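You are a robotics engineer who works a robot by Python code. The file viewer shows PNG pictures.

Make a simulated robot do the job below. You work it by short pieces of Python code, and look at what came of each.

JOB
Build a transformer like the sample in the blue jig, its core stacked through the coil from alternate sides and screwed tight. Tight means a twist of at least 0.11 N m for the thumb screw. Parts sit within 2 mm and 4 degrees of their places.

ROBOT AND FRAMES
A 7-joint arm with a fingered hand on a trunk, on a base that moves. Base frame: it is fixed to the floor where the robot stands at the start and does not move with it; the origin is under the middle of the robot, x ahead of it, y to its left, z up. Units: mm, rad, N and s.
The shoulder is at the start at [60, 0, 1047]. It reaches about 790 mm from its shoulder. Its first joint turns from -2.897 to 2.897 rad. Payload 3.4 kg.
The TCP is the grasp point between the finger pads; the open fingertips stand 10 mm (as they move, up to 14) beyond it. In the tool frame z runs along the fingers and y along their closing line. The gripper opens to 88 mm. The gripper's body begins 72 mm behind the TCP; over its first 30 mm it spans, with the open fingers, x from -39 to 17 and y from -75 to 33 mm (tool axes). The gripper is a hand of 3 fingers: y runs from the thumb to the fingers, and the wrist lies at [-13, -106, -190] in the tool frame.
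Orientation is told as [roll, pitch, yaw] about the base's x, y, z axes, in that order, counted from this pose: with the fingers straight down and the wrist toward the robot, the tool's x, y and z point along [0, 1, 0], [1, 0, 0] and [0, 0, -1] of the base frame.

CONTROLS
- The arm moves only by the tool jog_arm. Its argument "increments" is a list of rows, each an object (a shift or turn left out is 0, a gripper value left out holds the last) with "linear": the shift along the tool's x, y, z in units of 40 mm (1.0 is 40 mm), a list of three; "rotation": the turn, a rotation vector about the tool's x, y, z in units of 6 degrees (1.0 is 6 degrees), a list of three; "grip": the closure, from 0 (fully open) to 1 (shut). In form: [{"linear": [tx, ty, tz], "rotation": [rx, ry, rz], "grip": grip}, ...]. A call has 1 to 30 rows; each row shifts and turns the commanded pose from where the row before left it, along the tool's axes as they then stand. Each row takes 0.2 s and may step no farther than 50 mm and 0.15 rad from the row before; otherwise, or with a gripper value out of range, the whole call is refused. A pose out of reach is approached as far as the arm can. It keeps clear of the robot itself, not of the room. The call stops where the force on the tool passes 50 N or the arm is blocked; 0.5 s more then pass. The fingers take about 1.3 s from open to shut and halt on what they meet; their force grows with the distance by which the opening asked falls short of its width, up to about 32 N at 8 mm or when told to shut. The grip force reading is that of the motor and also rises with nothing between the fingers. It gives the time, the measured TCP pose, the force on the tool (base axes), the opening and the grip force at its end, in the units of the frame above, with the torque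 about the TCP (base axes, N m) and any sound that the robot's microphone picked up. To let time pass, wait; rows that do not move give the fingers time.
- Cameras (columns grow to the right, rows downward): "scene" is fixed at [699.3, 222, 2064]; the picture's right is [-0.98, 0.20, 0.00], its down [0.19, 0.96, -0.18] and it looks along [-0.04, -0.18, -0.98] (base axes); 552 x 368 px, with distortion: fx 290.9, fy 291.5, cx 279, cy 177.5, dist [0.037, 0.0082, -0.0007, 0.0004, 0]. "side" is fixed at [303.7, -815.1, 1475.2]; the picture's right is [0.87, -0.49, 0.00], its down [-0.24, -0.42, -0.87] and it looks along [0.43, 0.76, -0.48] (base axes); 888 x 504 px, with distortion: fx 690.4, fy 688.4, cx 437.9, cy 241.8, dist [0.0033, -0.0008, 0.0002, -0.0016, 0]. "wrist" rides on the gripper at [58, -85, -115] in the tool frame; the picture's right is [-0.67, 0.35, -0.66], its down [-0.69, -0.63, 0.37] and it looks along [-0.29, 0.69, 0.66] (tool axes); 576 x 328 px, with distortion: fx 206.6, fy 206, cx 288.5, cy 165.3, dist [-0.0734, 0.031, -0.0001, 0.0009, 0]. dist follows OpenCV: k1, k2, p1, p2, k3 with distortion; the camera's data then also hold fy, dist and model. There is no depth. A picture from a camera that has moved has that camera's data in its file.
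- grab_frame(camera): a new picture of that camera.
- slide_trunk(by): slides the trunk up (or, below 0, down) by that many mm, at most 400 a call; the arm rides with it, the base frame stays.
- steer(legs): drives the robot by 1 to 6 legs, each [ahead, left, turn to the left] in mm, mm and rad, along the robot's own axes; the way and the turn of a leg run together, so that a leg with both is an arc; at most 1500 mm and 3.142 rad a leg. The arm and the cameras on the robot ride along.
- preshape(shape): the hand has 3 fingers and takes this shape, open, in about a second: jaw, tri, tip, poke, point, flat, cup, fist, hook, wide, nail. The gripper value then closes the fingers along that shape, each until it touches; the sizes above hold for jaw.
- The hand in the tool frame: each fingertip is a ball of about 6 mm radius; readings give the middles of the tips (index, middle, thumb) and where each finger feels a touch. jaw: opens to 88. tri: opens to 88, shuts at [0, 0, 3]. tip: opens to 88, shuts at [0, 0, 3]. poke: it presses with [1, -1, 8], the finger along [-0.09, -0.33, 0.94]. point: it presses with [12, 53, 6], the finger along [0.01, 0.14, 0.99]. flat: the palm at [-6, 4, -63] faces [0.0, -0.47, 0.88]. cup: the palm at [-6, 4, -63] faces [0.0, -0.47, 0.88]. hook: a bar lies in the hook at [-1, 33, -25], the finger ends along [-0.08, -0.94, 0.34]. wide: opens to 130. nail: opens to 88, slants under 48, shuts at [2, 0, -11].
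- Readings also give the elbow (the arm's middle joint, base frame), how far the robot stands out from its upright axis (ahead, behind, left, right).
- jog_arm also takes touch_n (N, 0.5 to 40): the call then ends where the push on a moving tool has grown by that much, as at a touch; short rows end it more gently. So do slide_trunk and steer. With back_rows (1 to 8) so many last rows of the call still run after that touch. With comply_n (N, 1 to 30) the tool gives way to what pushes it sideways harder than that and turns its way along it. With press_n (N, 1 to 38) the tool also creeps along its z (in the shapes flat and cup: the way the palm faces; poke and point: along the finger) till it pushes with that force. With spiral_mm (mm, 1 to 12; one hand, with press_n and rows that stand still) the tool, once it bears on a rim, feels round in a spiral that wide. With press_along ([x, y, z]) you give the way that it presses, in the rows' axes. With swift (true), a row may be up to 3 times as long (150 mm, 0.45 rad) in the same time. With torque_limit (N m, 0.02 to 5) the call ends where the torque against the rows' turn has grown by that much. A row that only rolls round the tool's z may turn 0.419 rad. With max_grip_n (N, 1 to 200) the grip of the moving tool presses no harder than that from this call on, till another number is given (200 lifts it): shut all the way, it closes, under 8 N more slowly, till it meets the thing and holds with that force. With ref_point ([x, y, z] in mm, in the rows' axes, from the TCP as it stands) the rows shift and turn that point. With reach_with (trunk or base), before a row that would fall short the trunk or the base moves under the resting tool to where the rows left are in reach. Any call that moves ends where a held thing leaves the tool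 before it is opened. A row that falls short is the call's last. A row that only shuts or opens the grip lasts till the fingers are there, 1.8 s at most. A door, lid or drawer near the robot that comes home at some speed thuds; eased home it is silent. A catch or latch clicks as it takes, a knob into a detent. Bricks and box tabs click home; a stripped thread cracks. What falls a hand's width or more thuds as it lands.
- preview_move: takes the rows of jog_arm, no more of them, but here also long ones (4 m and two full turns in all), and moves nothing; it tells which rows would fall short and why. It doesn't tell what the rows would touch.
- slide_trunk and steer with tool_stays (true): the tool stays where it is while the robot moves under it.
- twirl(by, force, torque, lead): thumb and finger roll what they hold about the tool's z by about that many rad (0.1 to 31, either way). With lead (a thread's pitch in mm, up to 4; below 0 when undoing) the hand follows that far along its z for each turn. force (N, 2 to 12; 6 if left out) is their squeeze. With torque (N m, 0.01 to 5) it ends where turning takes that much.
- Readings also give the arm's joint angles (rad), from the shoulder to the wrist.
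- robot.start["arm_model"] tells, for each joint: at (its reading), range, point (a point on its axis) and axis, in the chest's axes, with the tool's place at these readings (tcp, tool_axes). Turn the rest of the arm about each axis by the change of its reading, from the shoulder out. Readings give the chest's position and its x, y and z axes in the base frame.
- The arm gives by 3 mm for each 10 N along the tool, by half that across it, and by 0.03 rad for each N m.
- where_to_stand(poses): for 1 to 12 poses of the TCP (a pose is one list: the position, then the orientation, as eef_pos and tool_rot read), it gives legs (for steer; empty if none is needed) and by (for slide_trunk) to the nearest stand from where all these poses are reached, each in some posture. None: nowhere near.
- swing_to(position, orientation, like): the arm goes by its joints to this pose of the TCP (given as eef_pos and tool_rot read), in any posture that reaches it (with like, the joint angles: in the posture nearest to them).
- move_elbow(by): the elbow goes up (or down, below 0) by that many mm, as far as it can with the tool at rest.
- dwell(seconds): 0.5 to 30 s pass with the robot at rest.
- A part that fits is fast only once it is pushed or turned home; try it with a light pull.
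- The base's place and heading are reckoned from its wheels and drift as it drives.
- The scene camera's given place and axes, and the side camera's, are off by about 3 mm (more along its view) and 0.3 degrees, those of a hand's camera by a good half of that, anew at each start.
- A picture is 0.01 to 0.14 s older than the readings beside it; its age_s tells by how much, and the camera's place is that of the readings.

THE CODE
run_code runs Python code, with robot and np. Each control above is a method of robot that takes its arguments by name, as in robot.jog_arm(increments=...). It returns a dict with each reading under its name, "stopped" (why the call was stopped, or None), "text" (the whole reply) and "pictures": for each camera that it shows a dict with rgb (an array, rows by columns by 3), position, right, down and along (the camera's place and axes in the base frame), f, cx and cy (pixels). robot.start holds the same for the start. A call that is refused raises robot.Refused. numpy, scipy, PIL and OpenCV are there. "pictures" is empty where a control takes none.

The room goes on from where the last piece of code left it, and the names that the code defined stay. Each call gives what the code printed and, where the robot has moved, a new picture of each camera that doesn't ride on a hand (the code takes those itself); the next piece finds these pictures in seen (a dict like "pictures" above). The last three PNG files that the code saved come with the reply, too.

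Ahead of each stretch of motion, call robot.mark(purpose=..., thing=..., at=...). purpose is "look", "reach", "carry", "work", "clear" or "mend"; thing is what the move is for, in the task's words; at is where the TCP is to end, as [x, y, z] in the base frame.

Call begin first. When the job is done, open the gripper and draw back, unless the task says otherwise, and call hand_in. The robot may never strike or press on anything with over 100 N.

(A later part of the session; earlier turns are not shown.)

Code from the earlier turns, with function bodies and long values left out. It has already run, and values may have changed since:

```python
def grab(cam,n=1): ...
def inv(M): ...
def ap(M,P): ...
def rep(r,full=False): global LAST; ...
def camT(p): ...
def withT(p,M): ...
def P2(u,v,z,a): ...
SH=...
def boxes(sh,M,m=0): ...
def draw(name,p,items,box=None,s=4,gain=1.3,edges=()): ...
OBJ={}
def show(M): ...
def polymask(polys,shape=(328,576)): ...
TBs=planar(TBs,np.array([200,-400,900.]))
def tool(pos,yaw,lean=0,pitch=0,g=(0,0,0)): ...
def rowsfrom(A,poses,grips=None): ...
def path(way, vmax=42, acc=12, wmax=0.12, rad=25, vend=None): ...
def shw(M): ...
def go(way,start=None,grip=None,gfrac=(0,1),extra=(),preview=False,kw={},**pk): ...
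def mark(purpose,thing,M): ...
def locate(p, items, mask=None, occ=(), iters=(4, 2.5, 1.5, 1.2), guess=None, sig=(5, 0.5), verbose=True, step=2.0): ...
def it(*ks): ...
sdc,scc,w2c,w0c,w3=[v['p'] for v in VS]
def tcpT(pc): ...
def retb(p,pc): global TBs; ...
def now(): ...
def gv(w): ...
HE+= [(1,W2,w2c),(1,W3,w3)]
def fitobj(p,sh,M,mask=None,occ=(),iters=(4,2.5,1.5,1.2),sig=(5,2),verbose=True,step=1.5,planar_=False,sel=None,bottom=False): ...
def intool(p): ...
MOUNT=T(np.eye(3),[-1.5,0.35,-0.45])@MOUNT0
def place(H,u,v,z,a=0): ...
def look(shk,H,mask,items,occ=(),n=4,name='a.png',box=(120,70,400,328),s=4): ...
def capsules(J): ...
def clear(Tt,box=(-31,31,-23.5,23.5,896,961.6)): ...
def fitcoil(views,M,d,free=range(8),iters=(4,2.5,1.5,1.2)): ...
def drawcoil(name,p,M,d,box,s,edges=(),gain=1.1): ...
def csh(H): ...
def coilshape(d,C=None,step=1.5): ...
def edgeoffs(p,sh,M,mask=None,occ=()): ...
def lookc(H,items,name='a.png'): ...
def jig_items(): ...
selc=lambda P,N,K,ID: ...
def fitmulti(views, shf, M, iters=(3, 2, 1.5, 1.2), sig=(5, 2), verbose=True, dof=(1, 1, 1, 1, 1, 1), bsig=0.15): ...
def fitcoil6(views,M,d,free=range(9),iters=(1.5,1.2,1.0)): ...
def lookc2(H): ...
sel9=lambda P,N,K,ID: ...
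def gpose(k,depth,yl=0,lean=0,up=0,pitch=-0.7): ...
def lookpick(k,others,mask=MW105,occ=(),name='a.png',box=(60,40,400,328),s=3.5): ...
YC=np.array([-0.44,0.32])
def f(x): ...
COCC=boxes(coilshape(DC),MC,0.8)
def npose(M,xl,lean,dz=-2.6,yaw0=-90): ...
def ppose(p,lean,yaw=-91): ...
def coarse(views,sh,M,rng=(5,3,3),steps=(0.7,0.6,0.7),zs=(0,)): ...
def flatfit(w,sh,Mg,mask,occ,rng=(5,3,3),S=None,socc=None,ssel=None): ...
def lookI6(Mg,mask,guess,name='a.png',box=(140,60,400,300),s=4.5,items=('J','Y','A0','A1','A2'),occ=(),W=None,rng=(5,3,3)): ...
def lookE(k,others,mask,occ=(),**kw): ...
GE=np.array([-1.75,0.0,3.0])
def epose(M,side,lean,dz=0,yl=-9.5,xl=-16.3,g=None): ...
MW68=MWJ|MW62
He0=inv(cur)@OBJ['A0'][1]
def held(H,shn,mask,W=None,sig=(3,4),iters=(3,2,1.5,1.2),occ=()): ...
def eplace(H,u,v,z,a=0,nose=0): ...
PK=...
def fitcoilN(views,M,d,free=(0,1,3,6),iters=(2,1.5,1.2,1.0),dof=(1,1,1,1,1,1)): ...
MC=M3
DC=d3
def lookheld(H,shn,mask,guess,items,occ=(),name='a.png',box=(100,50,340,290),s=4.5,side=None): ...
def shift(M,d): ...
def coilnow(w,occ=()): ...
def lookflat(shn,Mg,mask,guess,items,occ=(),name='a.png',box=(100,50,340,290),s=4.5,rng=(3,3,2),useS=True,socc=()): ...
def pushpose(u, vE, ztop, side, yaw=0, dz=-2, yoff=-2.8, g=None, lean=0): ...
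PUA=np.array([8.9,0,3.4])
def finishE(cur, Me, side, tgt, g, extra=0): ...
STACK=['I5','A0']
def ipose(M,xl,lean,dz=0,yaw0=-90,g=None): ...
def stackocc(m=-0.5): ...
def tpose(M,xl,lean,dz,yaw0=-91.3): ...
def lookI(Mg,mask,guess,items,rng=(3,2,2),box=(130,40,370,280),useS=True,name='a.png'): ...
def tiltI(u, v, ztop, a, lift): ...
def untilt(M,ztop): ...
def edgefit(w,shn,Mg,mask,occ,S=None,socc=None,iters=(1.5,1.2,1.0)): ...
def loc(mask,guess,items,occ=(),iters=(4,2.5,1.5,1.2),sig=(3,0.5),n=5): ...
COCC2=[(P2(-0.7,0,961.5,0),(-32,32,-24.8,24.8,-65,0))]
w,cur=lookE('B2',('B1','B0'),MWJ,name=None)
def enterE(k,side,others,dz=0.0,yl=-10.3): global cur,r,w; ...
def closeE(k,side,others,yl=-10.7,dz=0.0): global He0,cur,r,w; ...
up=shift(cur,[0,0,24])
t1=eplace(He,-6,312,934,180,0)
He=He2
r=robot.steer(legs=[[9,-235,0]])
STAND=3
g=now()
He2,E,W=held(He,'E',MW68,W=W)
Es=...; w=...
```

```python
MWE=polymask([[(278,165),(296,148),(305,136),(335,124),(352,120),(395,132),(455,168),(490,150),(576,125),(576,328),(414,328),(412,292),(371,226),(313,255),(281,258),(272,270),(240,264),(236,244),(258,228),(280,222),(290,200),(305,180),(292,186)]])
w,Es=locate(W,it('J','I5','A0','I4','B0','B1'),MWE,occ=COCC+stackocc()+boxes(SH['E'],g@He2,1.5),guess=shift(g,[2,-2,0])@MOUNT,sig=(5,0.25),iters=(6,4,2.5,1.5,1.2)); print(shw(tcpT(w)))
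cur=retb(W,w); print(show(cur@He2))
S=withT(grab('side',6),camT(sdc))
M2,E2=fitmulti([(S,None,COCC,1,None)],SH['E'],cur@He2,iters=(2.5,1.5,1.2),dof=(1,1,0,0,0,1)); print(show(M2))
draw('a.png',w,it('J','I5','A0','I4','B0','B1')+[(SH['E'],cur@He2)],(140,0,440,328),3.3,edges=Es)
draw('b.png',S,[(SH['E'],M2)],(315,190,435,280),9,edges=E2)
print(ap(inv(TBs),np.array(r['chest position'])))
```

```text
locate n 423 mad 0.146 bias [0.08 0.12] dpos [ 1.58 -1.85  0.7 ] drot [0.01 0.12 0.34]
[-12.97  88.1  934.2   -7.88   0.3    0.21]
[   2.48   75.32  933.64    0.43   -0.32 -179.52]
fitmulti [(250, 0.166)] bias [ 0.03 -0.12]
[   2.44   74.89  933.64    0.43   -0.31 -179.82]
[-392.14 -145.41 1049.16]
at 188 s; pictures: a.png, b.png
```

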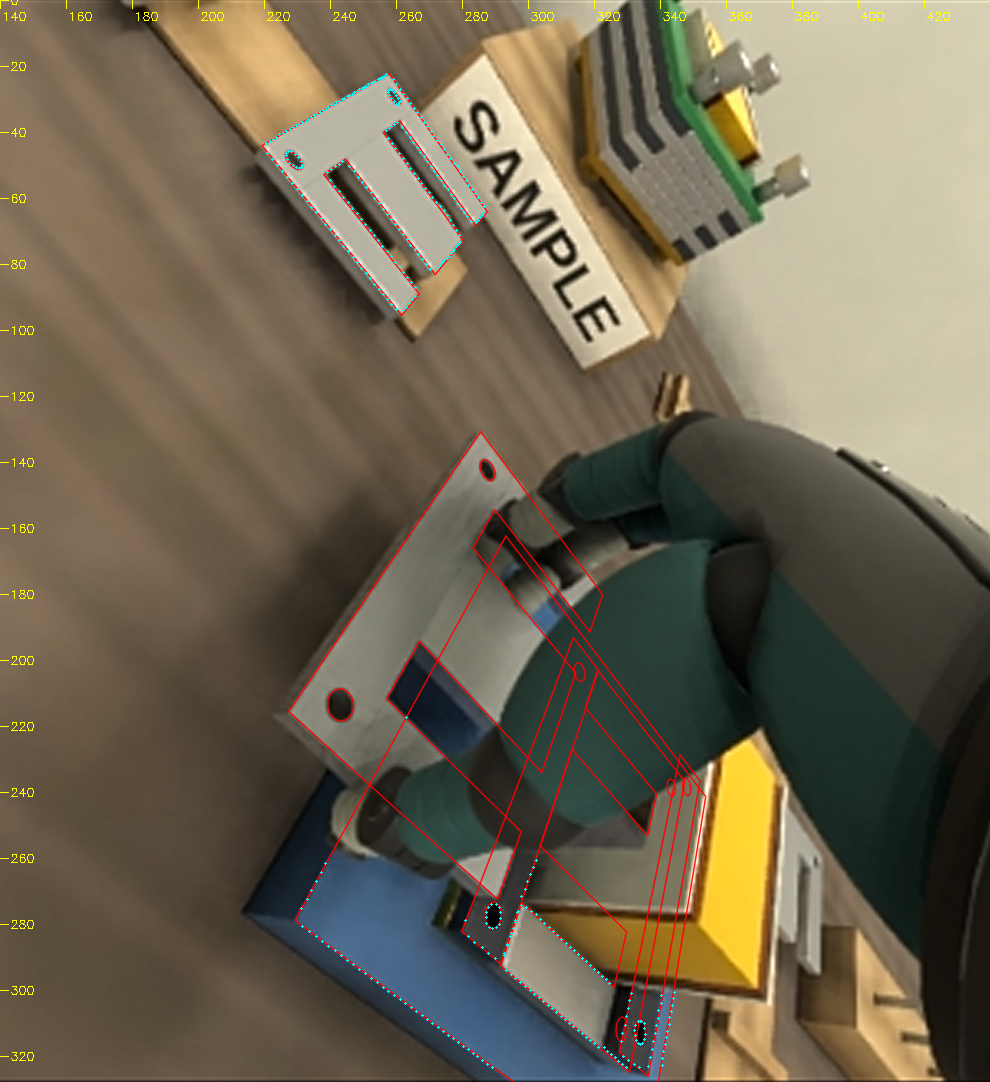

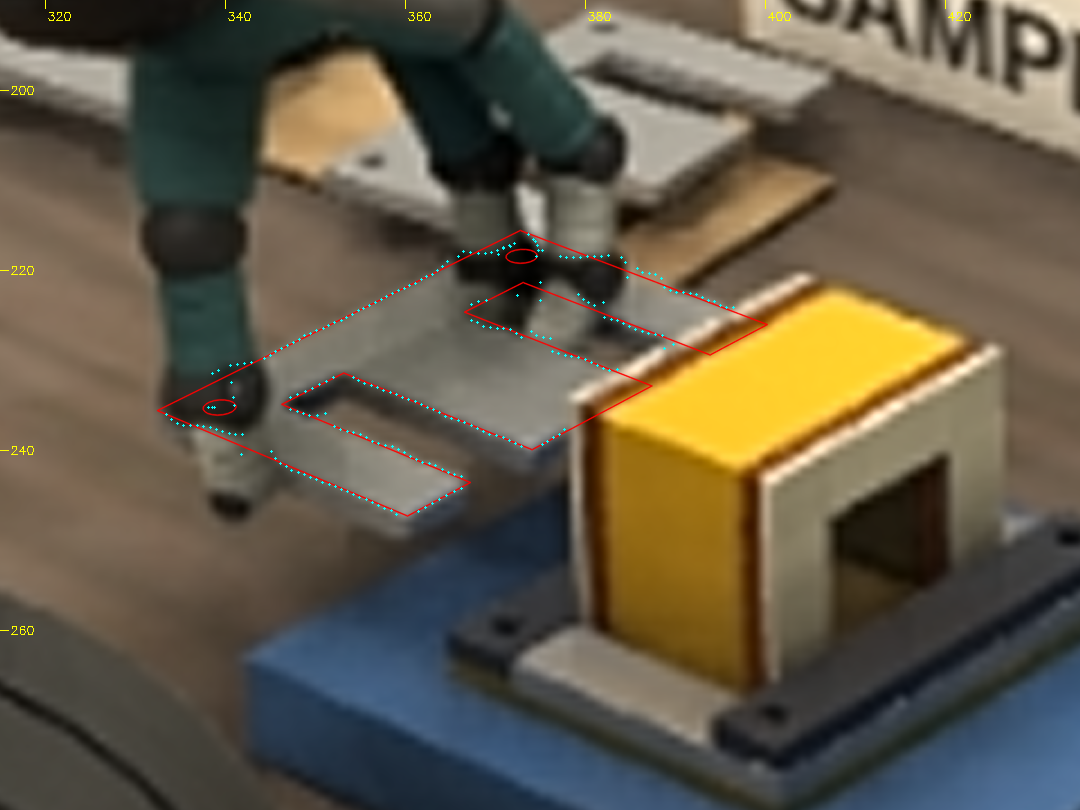

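```python
He=He2
tg=eplace(He,-0.5,50.3,926.3,180,0.5); mid=eplace(He,0,62,927,180,0.5)
r=go([mid,tg],start=cur,vmax=10,acc=3,rad=5,extra=[{}])
def lookB(guess,items,H,box=(200,120,420,328)):
    global cur,w
    W=grab('wrist',6)
    H2,E=fitobj(intool(W),SH['E'],H,MWE,sig=(1,1.5),iters=(2,1.2),occ=[(inv(guess)@M,b) for M,b in COCC2],verbose=False)
    w,Es=locate(W,it(*items),MWE,occ=COCC2+stackocc()+boxes(SH['E'],guess@H2,1.5),guess=guess@MOUNT,sig=(2,0.3),iters=(3,2,1.5,1.2)); cur=retb(W,w); HE.append((STAND,W,w))
    print('tcp',shw(cur),'E',show(cur@H2),'slip',show(inv(H)@H2))
    S=withT(grab('side',6),camT(sdc))
    M2,E2=fitmulti([(S,None,COCC2,1,None)],SH['E'],cur@H2,iters=(1.5,1.2),dof=(1,1,0,0,0,1),sig=(1,0.5)); print('side',show(M2))
    Mc,Ec=fitmulti([(w,MWE,PK+stackocc(0)+boxes(SH['E'],cur@H2,1),1,sel9)],lambda C:coilshape(DC,C),MC,iters=(2,1.2),dof=(1,1,0,0,0,0),verbose=False); print('coil',show(Mc))
    draw('a.png',w,it(*items)+[(SH['E'],cur@H2)],box,4.8,edges=Es+Ec+[E])
    draw('b.png',S,[(SH['E'],M2)],(325,200,445,290),9,edges=E2)
    return H2
He2=lookB(tg,('J','I5','A0','I4','B0','B1'),He)
```

```text
t 189.1 pos [687.2, 110.6, 924.5] rot [-0.142, -0.005, 0.374] F [0.1, 0.1, -1.7] M [-0.04, 0.04, 0.01] w 60.5 gf 14.4 stop None
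   touch [[4.7, 30.6, 3.5], [-8.7, 30.9, 3.3], [0.2, -32.7, 2.8]]
   joints allow a turn about the tool's z of [0.0, -2.793]
  now [-14.76  62.89 926.92  -8.1   -0.13  -0.2 ] err [ 1.08 -0.32  0.16] q [-2.12  0.41 -1.42  2.24 -0.3   0.45  1.  ] tips [[4.9, 35.5, 3.5], [-8.7, 34.2, 2.8], [-0.2, -35.9, 2.6]]
locate n 366 mad 0.174 bias [0.11 0.11] dpos [-0.06 -0.5   0.37] drot [-0.03  0.    0.06]
tcp [-15.83  62.75 927.16  -7.97  -0.02  -0.21] E [  -0.46   49.85  926.67    0.43   -0.01 -179.93] slip [-0.01  0.   -0.04 -0.1  -0.01  0.  ]
fitmulti [(166, 0.114)] bias [ 0.09 -0.09]
side [ -0.07  50.72 926.66   0.43  -0.01 179.58]
coil [ -0.2   -1.06 960.78   0.65  -0.41  -0.07]
at 189 s; pictures: scene, side, a.png, b.png
```

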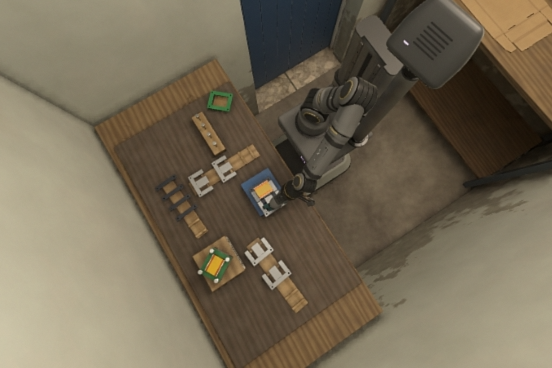

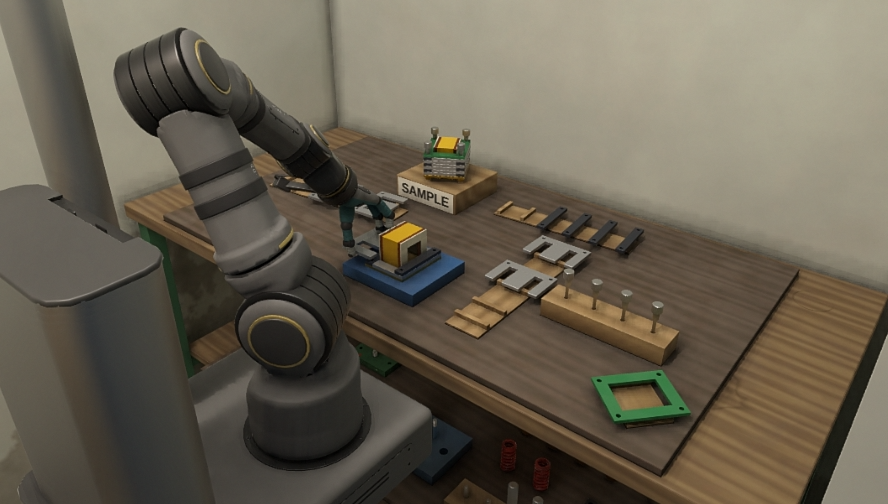

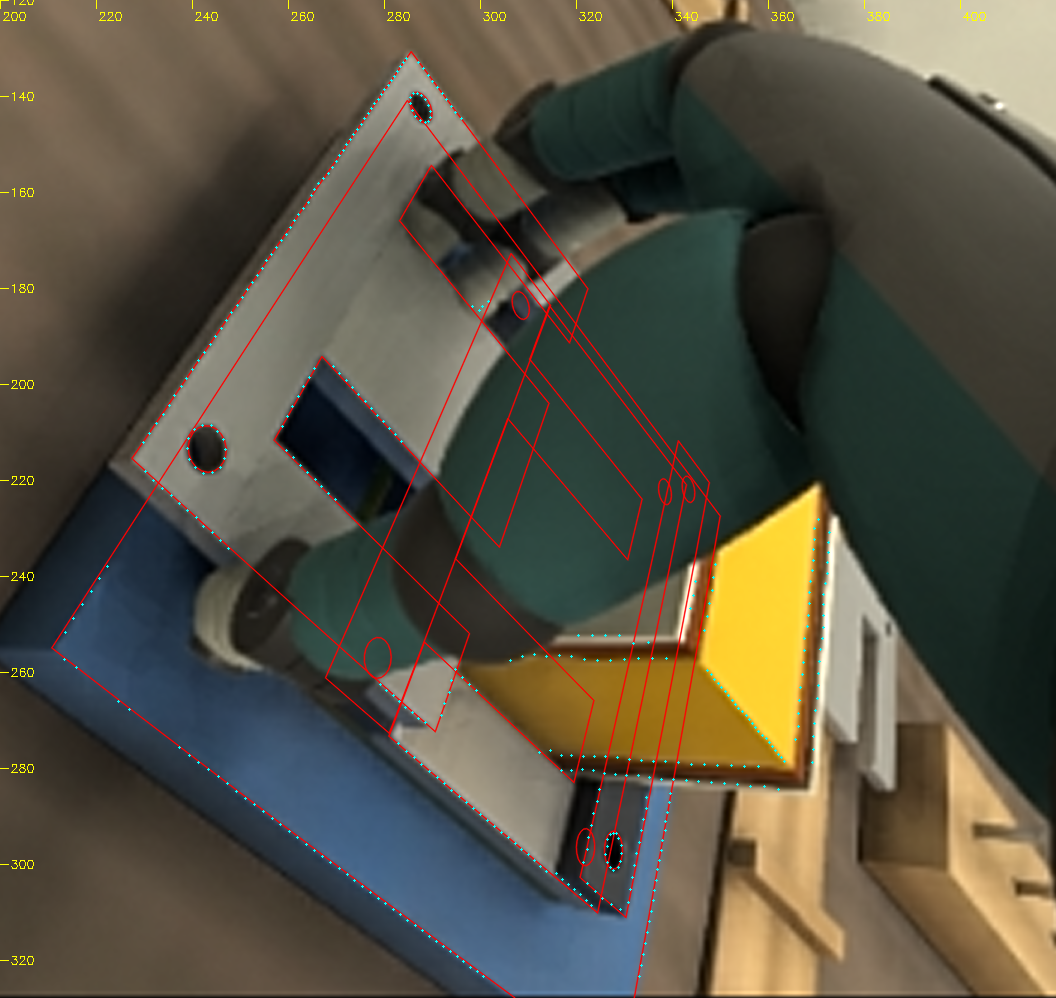

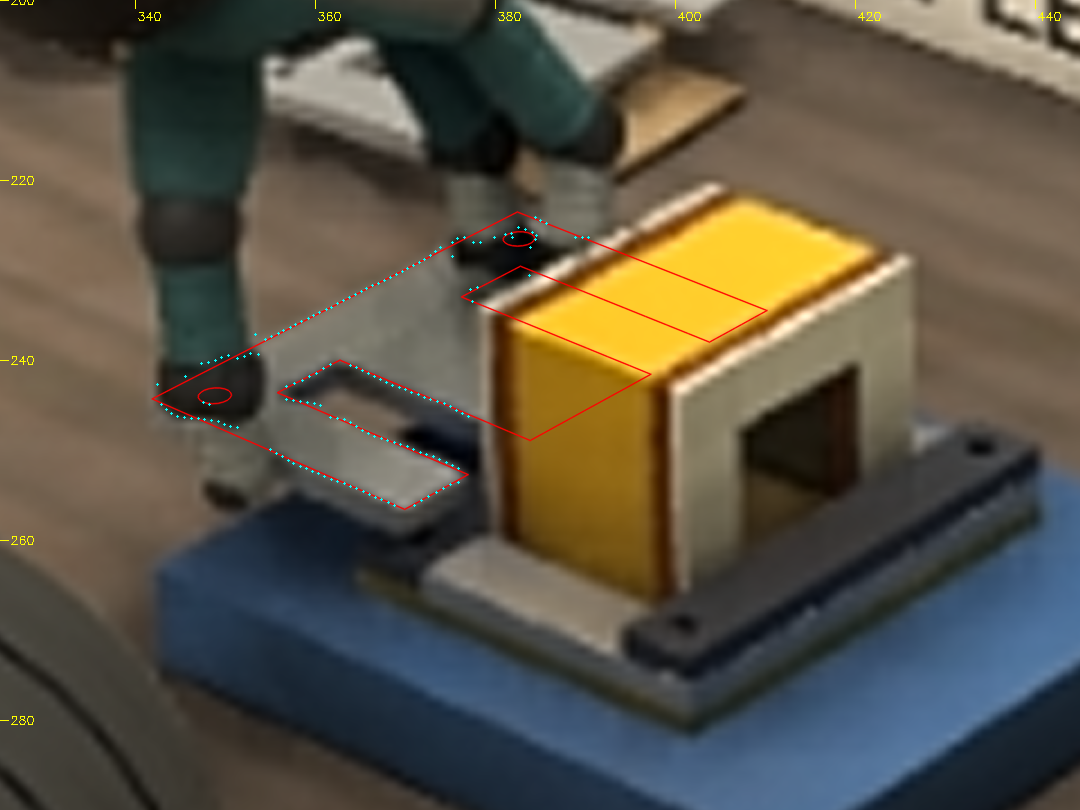

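```python
cur=shift(cur,[0.1,0.6,0])
t2=eplace(He,-0.45,27.2,925.4,180,0.8)
ps=path([cur,t2],vmax=4,acc=1.5,vend=0.8)
r=robot.jog_arm(increments=rowsfrom(cur,ps)+[{},{}],touch_n=2.2); rep(r)
He2=lookB(t2,('J','I5','A0','I4','B0','B1'),He,box=(180,100,400,308))
```

```text
t 191.7 pos [694.7, 88.5, 923.3] rot [-0.142, -0.008, 0.374] F [-0.4, 0.0, -1.9] M [0.02, 0.01, 0.03] w 60.5 gf 13.8 stop None
   mean force [-0.07, 0.7, -0.82]
   touch [[4.8, 30.7, 3.8], [-7.6, 31.8, 5.3], [-0.7, -32.5, 3.3]]
   joints allow a turn about the tool's z of [0.0, -0.349]
locate n 337 mad 0.122 bias [0.25 0.11] dpos [-0.18 -0.37 -0.49] drot [-0.08 -0.36 -0.09]
tcp [-15.42  39.46 925.94  -8.32  -0.38  -0.37] E [   0.     26.79  924.84   -1.48    0.01 -179.7 ] slip [-0.1  -0.28 -0.81 -2.36 -0.34  0.4 ]
fitmulti [(100, 0.095)] bias [0.03 0.  ]
side [   0.34   26.89  924.84   -1.48    0.   -179.98]
coil [ -0.4   -0.83 960.78   0.65  -0.41  -0.07]
at 192 s; pictures: scene, side, a.png, b.png
```

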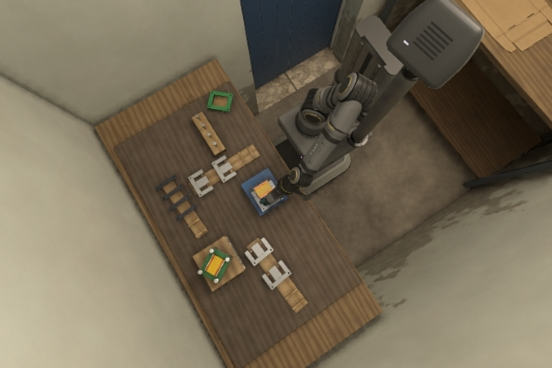

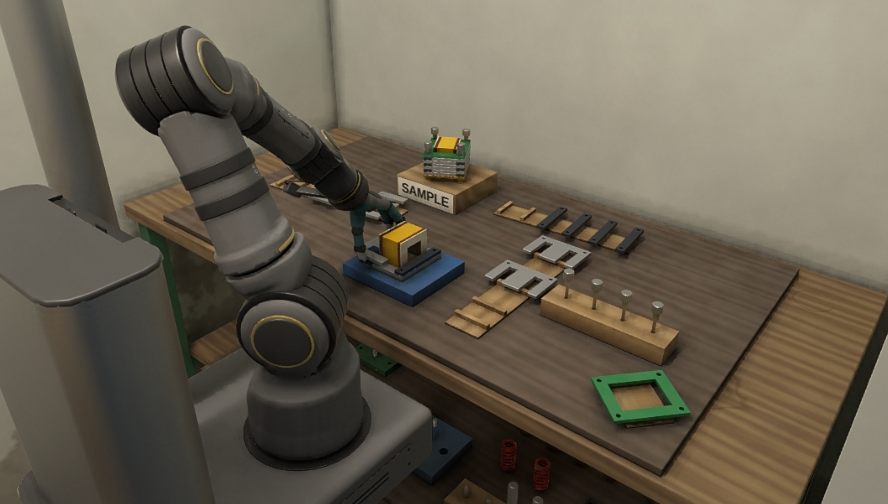

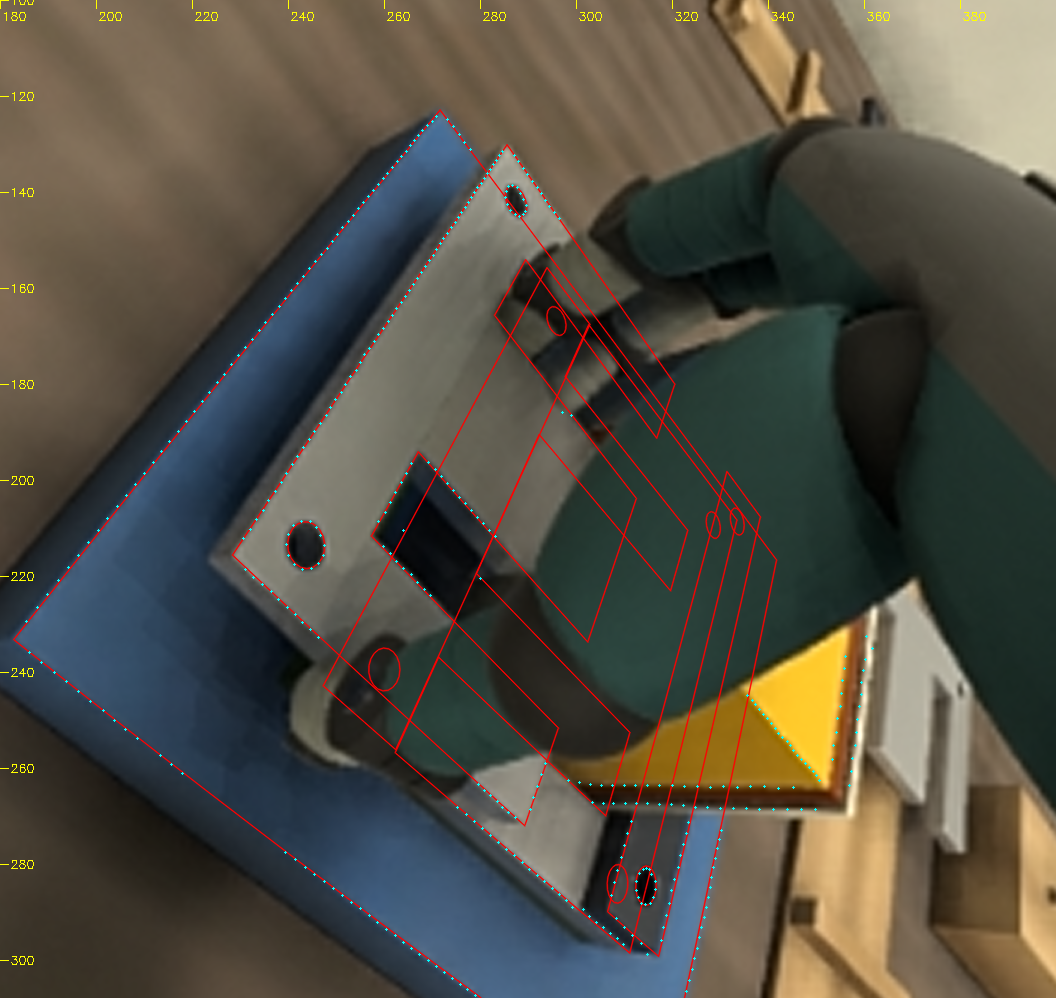

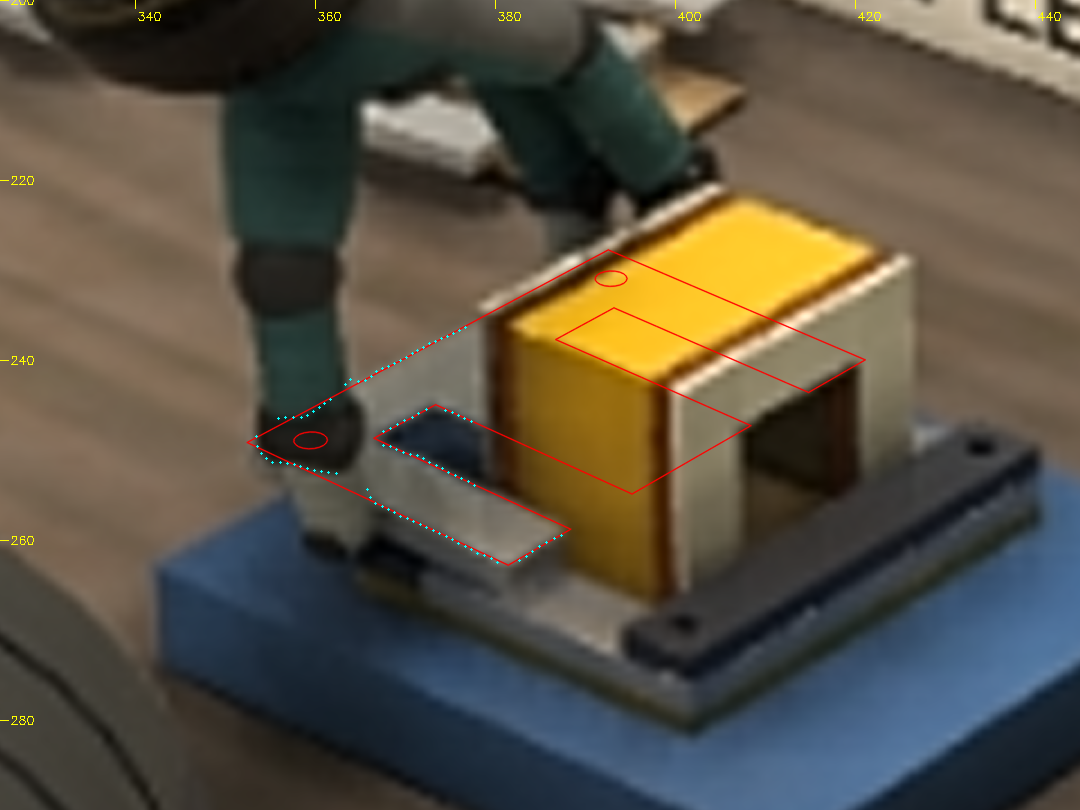

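```python
u0=shift(cur,[0,0,1.1]); up=shift(cur,[0,0.2,13]); mark('clear','E plate',up)
rows=rowsfrom(cur,[u0])+[{},{'grip':1-67.5/88},{},{}]+rowsfrom(u0,path([u0,up],acc=3))
r=robot.jog_arm(increments=rows); rep(r)
def lookE2(Mg,guess,items,mask,rng=(2,2,1.5),box=(180,100,400,308),sbox=(335,200,455,290),docoarse=True):
    global cur,w
    cur,w,Es=loc(mask,guess,items,COCC2+boxes(SH['E'],Mg,2),iters=(3,2,1.5,1.2),sig=(2,0.3))
    S=withT(grab('side',6),camT(sdc))
    if docoarse: Mg=coarse([(w,mask,COCC2)],SH['E'],Mg,rng)
    M,E=fitmulti([(w,mask,COCC2,1,None),(S,None,COCC2,1,None)],SH['E'],Mg,iters=(1.6,1.2,1.0),dof=(1,1,0,0,0,1)); 
    M6,_=fitmulti([(w,mask,COCC2,1,None),(S,None,COCC2,1,None)],SH['E'],M,iters=(1.2,1.0),sig=(3,2),verbose=False); print('E',show(M),'6dof',show(M6))
    draw('a.png',w,it(*items)+[(SH['E'],M)],box,4.8,edges=Es+E[:1])
    draw('b.png',S,[(SH['E'],M)]+it(*STACK[-3:]),sbox,9,edges=E[1:]); return M
Me=lookE2(P2(0,27,922,180),up,('J','A0','I4','B0','B1'),MWE|MW68)
```

```text
t 194.3 pos [692.8, 87.1, 936.6] rot [-0.142, -0.008, 0.374] F [-0.2, 0.3, -0.1] M [-0.01, 0.0, 0.01] w 68.8 gf 0.0 stop None
   joints allow a turn about the tool's z of [0.0, -0.349]
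locate n 363 mad 0.109 bias [0.24 0.07] dpos [-0.98  0.53 -0.72] drot [0.03 0.04 0.05]
tcp [-16.42  40.33 938.1   -8.29  -0.34  -0.32]
fitmulti [(170, 0.092), (115, 0.095)] bias [-0.02 -0.09  0.08  0.  ]
E [  -0.85   27.31  922.      0.      0.   -179.6 ] 6dof [  -0.83   27.3   921.98    0.02    0.   -179.6 ]
at 194 s; pictures: scene, side, a.png, b.png
```

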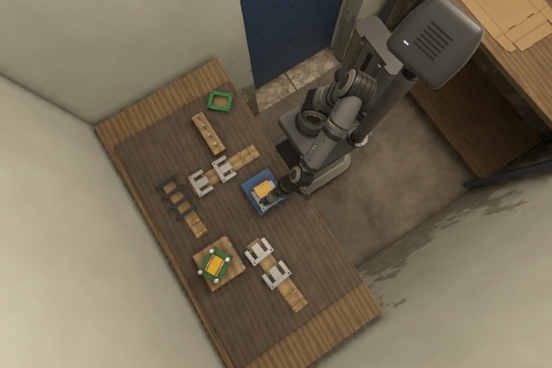

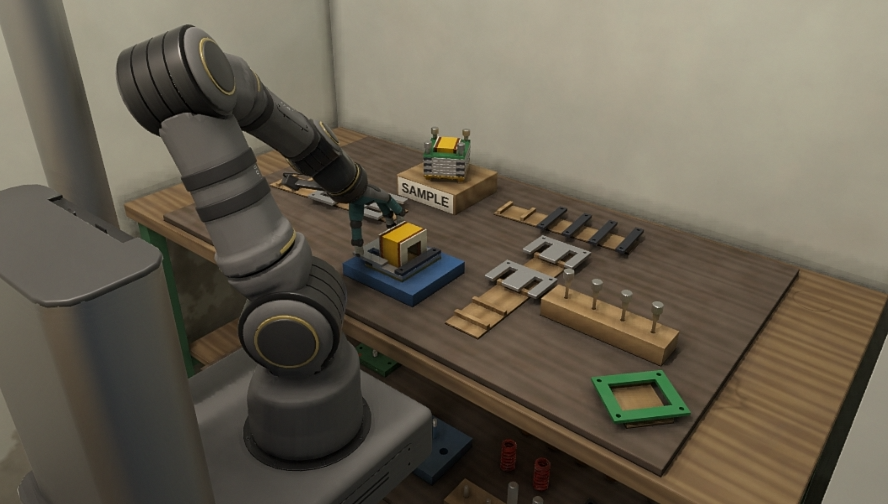

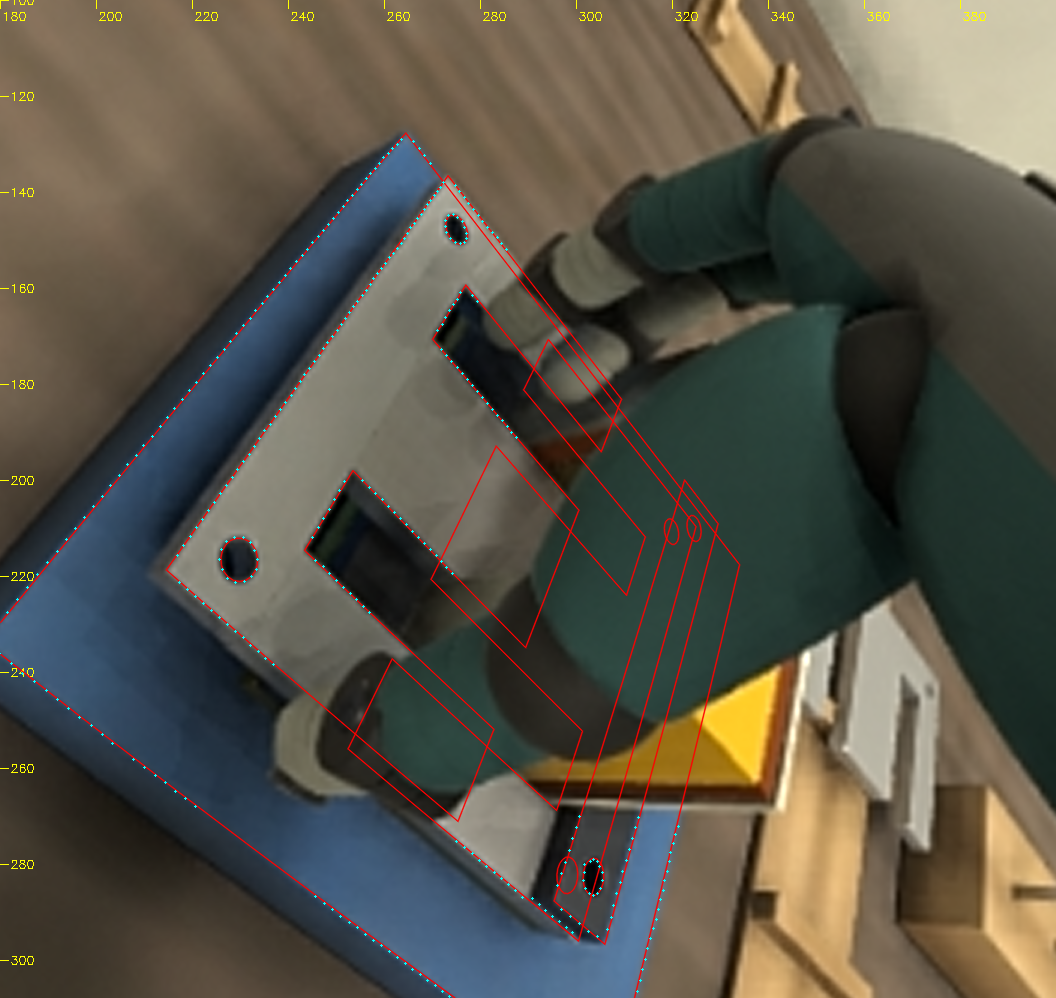

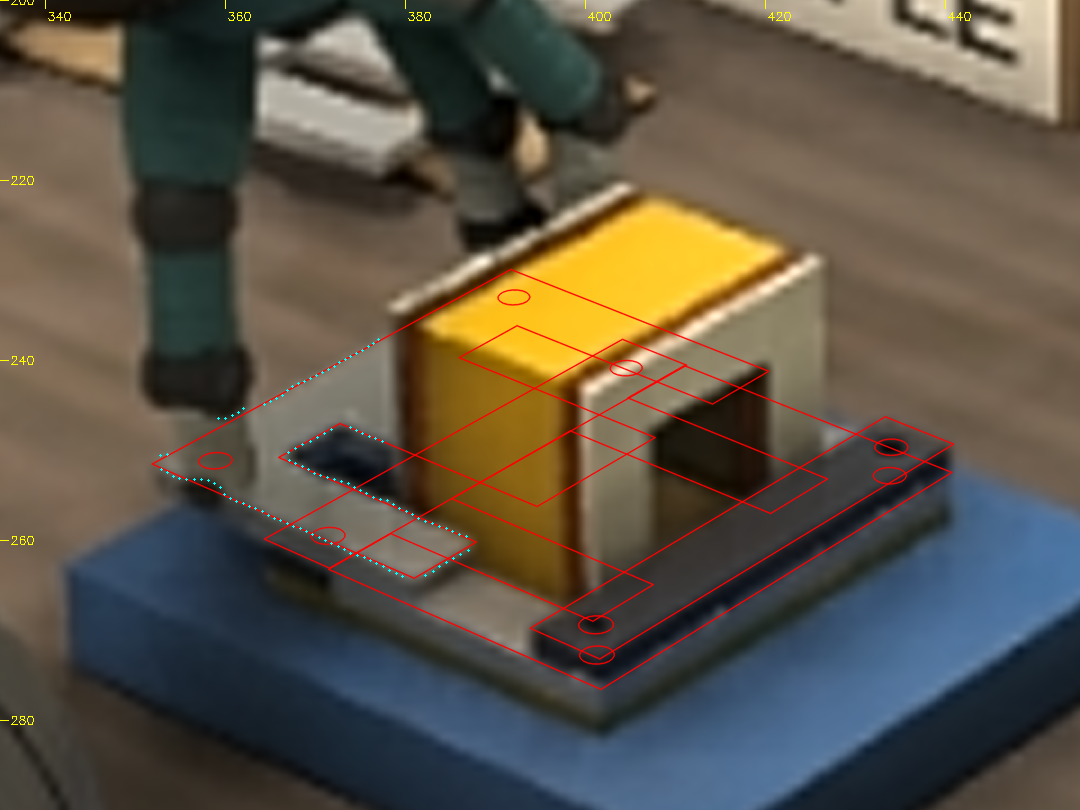

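```python
PUB=np.array([-10.85,0,3.2]); YOB=7.4
def pushE(Me,side,ztop,short=3.0,dz=-2.2):
    global r
    g,yo=(PUA,-4.4) if side>0 else (PUB,YOB)
    sp=ap(Me,[0,-40,0]); ya=(show(Me)[5]+90)%180-90
    b1=tool([sp[0],sp[1]-4*side,ztop+12],ya+yo,0,0,g); b2=shift(b1,[0,0,dz-12])
    b3=tool([YC[0],YC[1]-(40+short)*side,ztop+dz],yo,0,0,g)
    mark('work','E plate',shift(b3,[0,short*side,0]))
    ps=path([cur,b1,b2],vmax=20,acc=6,rad=6,vend=3)+path([b2,b3],vmax=4,acc=2)
    rows=rowsfrom(cur,ps,[1-50/88]*len(ps))+[{}]
    pv=robot.preview_move(increments=rows)['text']
    if not pv.startswith('every'): print(pv); return None
    r=robot.jog_arm(increments=rows); rep(r); return b3
b3=pushE(Me,-1,922)
MWP=MWE|polymask([[(275,172),(290,160),(312,170),(300,192),(280,190)],[(245,232),(262,220),(285,222),(280,258),(246,252)]])
if b3 is not None: Me=lookE2(P2(-0.5,3.3,922,180),b3,('J','I4','B0','B1'),MWP,box=(180,120,400,328)); print(ap(cur,PUB),ap(Me,[0,-40,0]))
```

```text
t 197.9 pos [702.7, 106.1, 920.9] rot [0.0, 0.001, 0.511] F [1.0, 0.5, 0.7] M [0.02, -0.01, -0.03] w 50.1 gf 0.0 stop None
   joints allow a turn about the tool's z of [3.142, -2.967]
locate n 347 mad 0.103 bias [0.17 0.09] dpos [ 0.88 -0.37  0.54] drot [-0.07  0.2   0.32]
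tcp [ -1.12  54.07 923.27  -0.05   0.21   7.72]
fitmulti [(46, 0.045), (100, 0.113)] bias [-0.21  0.05  0.03 -0.05]
E [ -0.47   4.27 922.     0.     0.   179.71] 6dof [ -0.17   4.23 921.95  -0.22   0.51 179.81]
[  0.32  43.32 920.08] [ -0.27  44.27 922.  ]
at 198 s; pictures: scene, side, a.png, b.png
```

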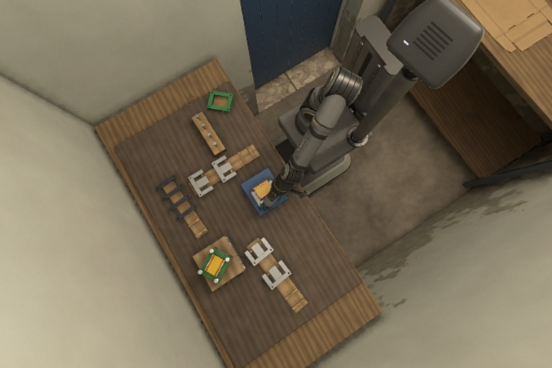

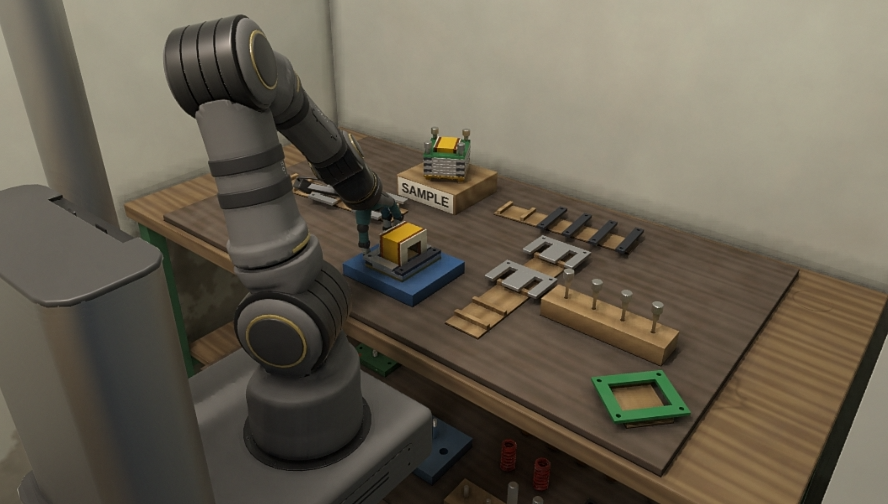

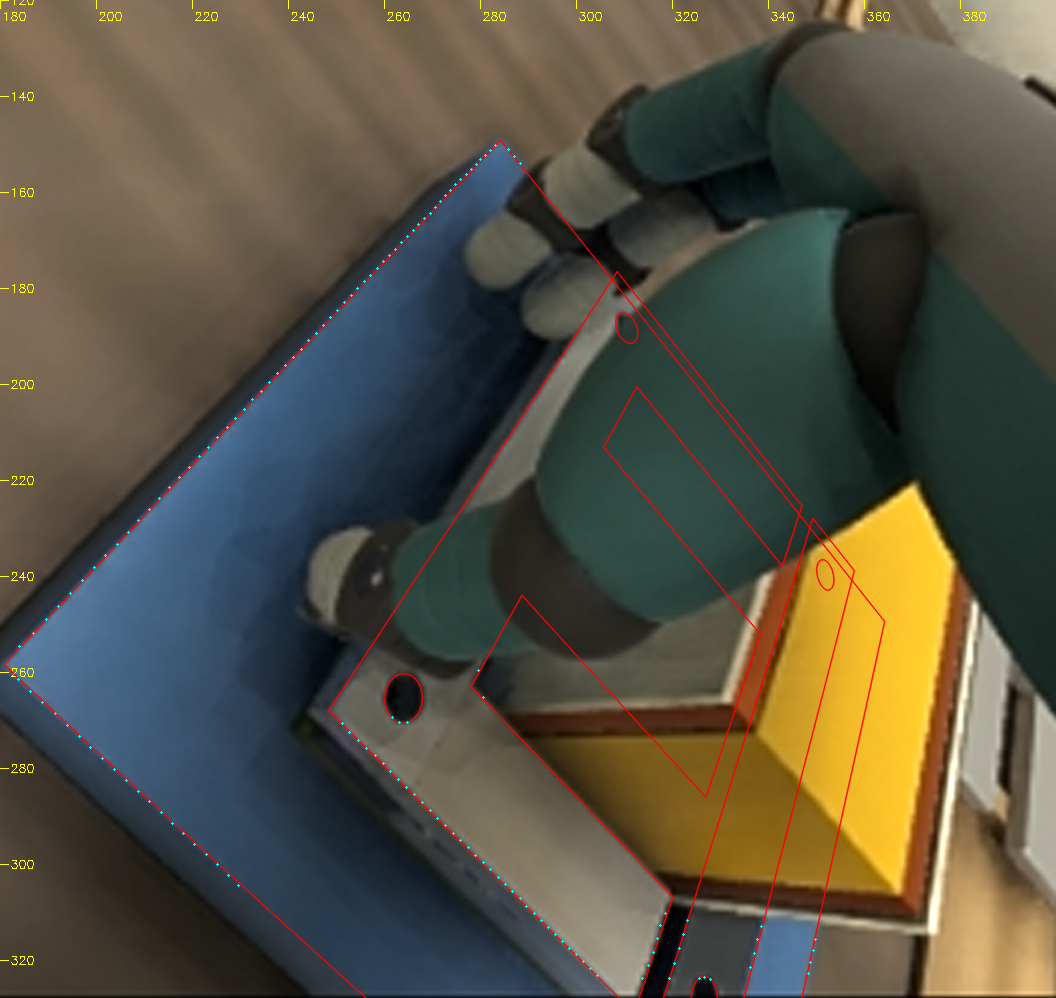

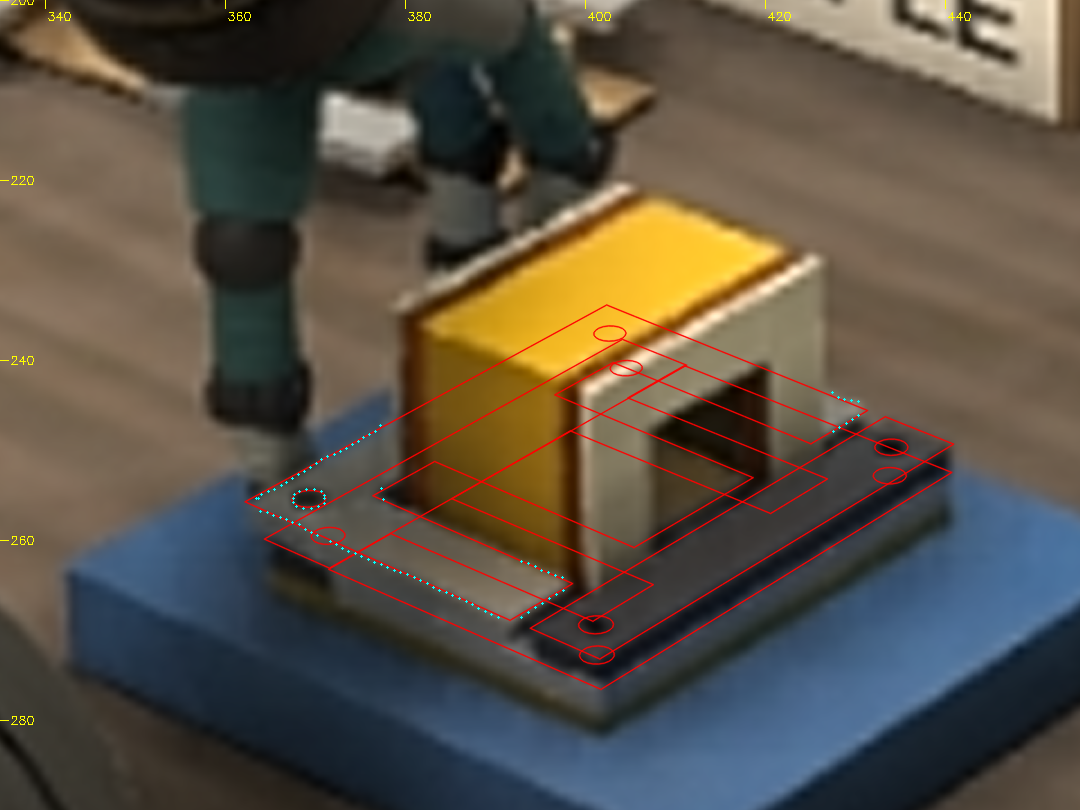

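```python
MWP=polymask([[(275,170),(292,153),(302,145),(312,136),(338,127),(350,122),(395,132),(455,168),(490,150),(576,125),(576,328),(414,328),(412,292),(371,224),(314,254),(306,260),(286,257),(276,263),(256,257),(240,250),(241,234),(252,227),(278,219),(290,214),(291,203),(298,192),(286,189),(286,182),(277,181)]])
PUB=np.array([-9.9,0,3.2])
tE=P2(YC[0],YC[1],922,180)
tg=finishE(cur,Me,-1,tE,PUB,0.1); print(tg[:3,3]-cur[:3,3])
r=robot.jog_arm(increments=rowsfrom(cur,path([cur,tg],acc=0.8))+[{}]); rep(r)
Me=lookE2(tE,tg,('J','I4','B0','B1'),MWP,rng=(1,1,0.7),box=(180,120,400,328)); print(ap(cur,PUB),ap(Me,[0,-40,0]))
```

```text
[-0.22 -4.05  0.  ]
t 199.2 pos [703.7, 102.3, 920.8] rot [0.0, 0.001, 0.513] F [-0.1, 1.4, 0.5] M [0.02, 0.0, 0.03] w 50.1 gf 0.0 stop None
   touch [None, [-14.0, 30.3, 3.9], [-6.5, -33.2, 1.0]]
   joints allow a turn about the tool's z of [3.142, -2.967]
locate n 364 mad 0.111 bias [0.17 0.13] dpos [-0.44 -0.28 -0.04] drot [ 0.03  0.06 -0.26]
tcp [ -2.1   49.38 923.13  -0.01   0.26   7.74]
fitmulti [(96, 0.085), (139, 0.107)] bias [-0.03 -0.02  0.03  0.02]
E [ -1.02  -0.28 922.     0.     0.   179.97] 6dof [  -0.84   -0.24  921.99   -0.45    0.55 -179.85]
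[ -0.78  39.57 919.93] [ -0.99  39.72 922.  ]
at 199 s; pictures: scene, side, a.png, b.png
```

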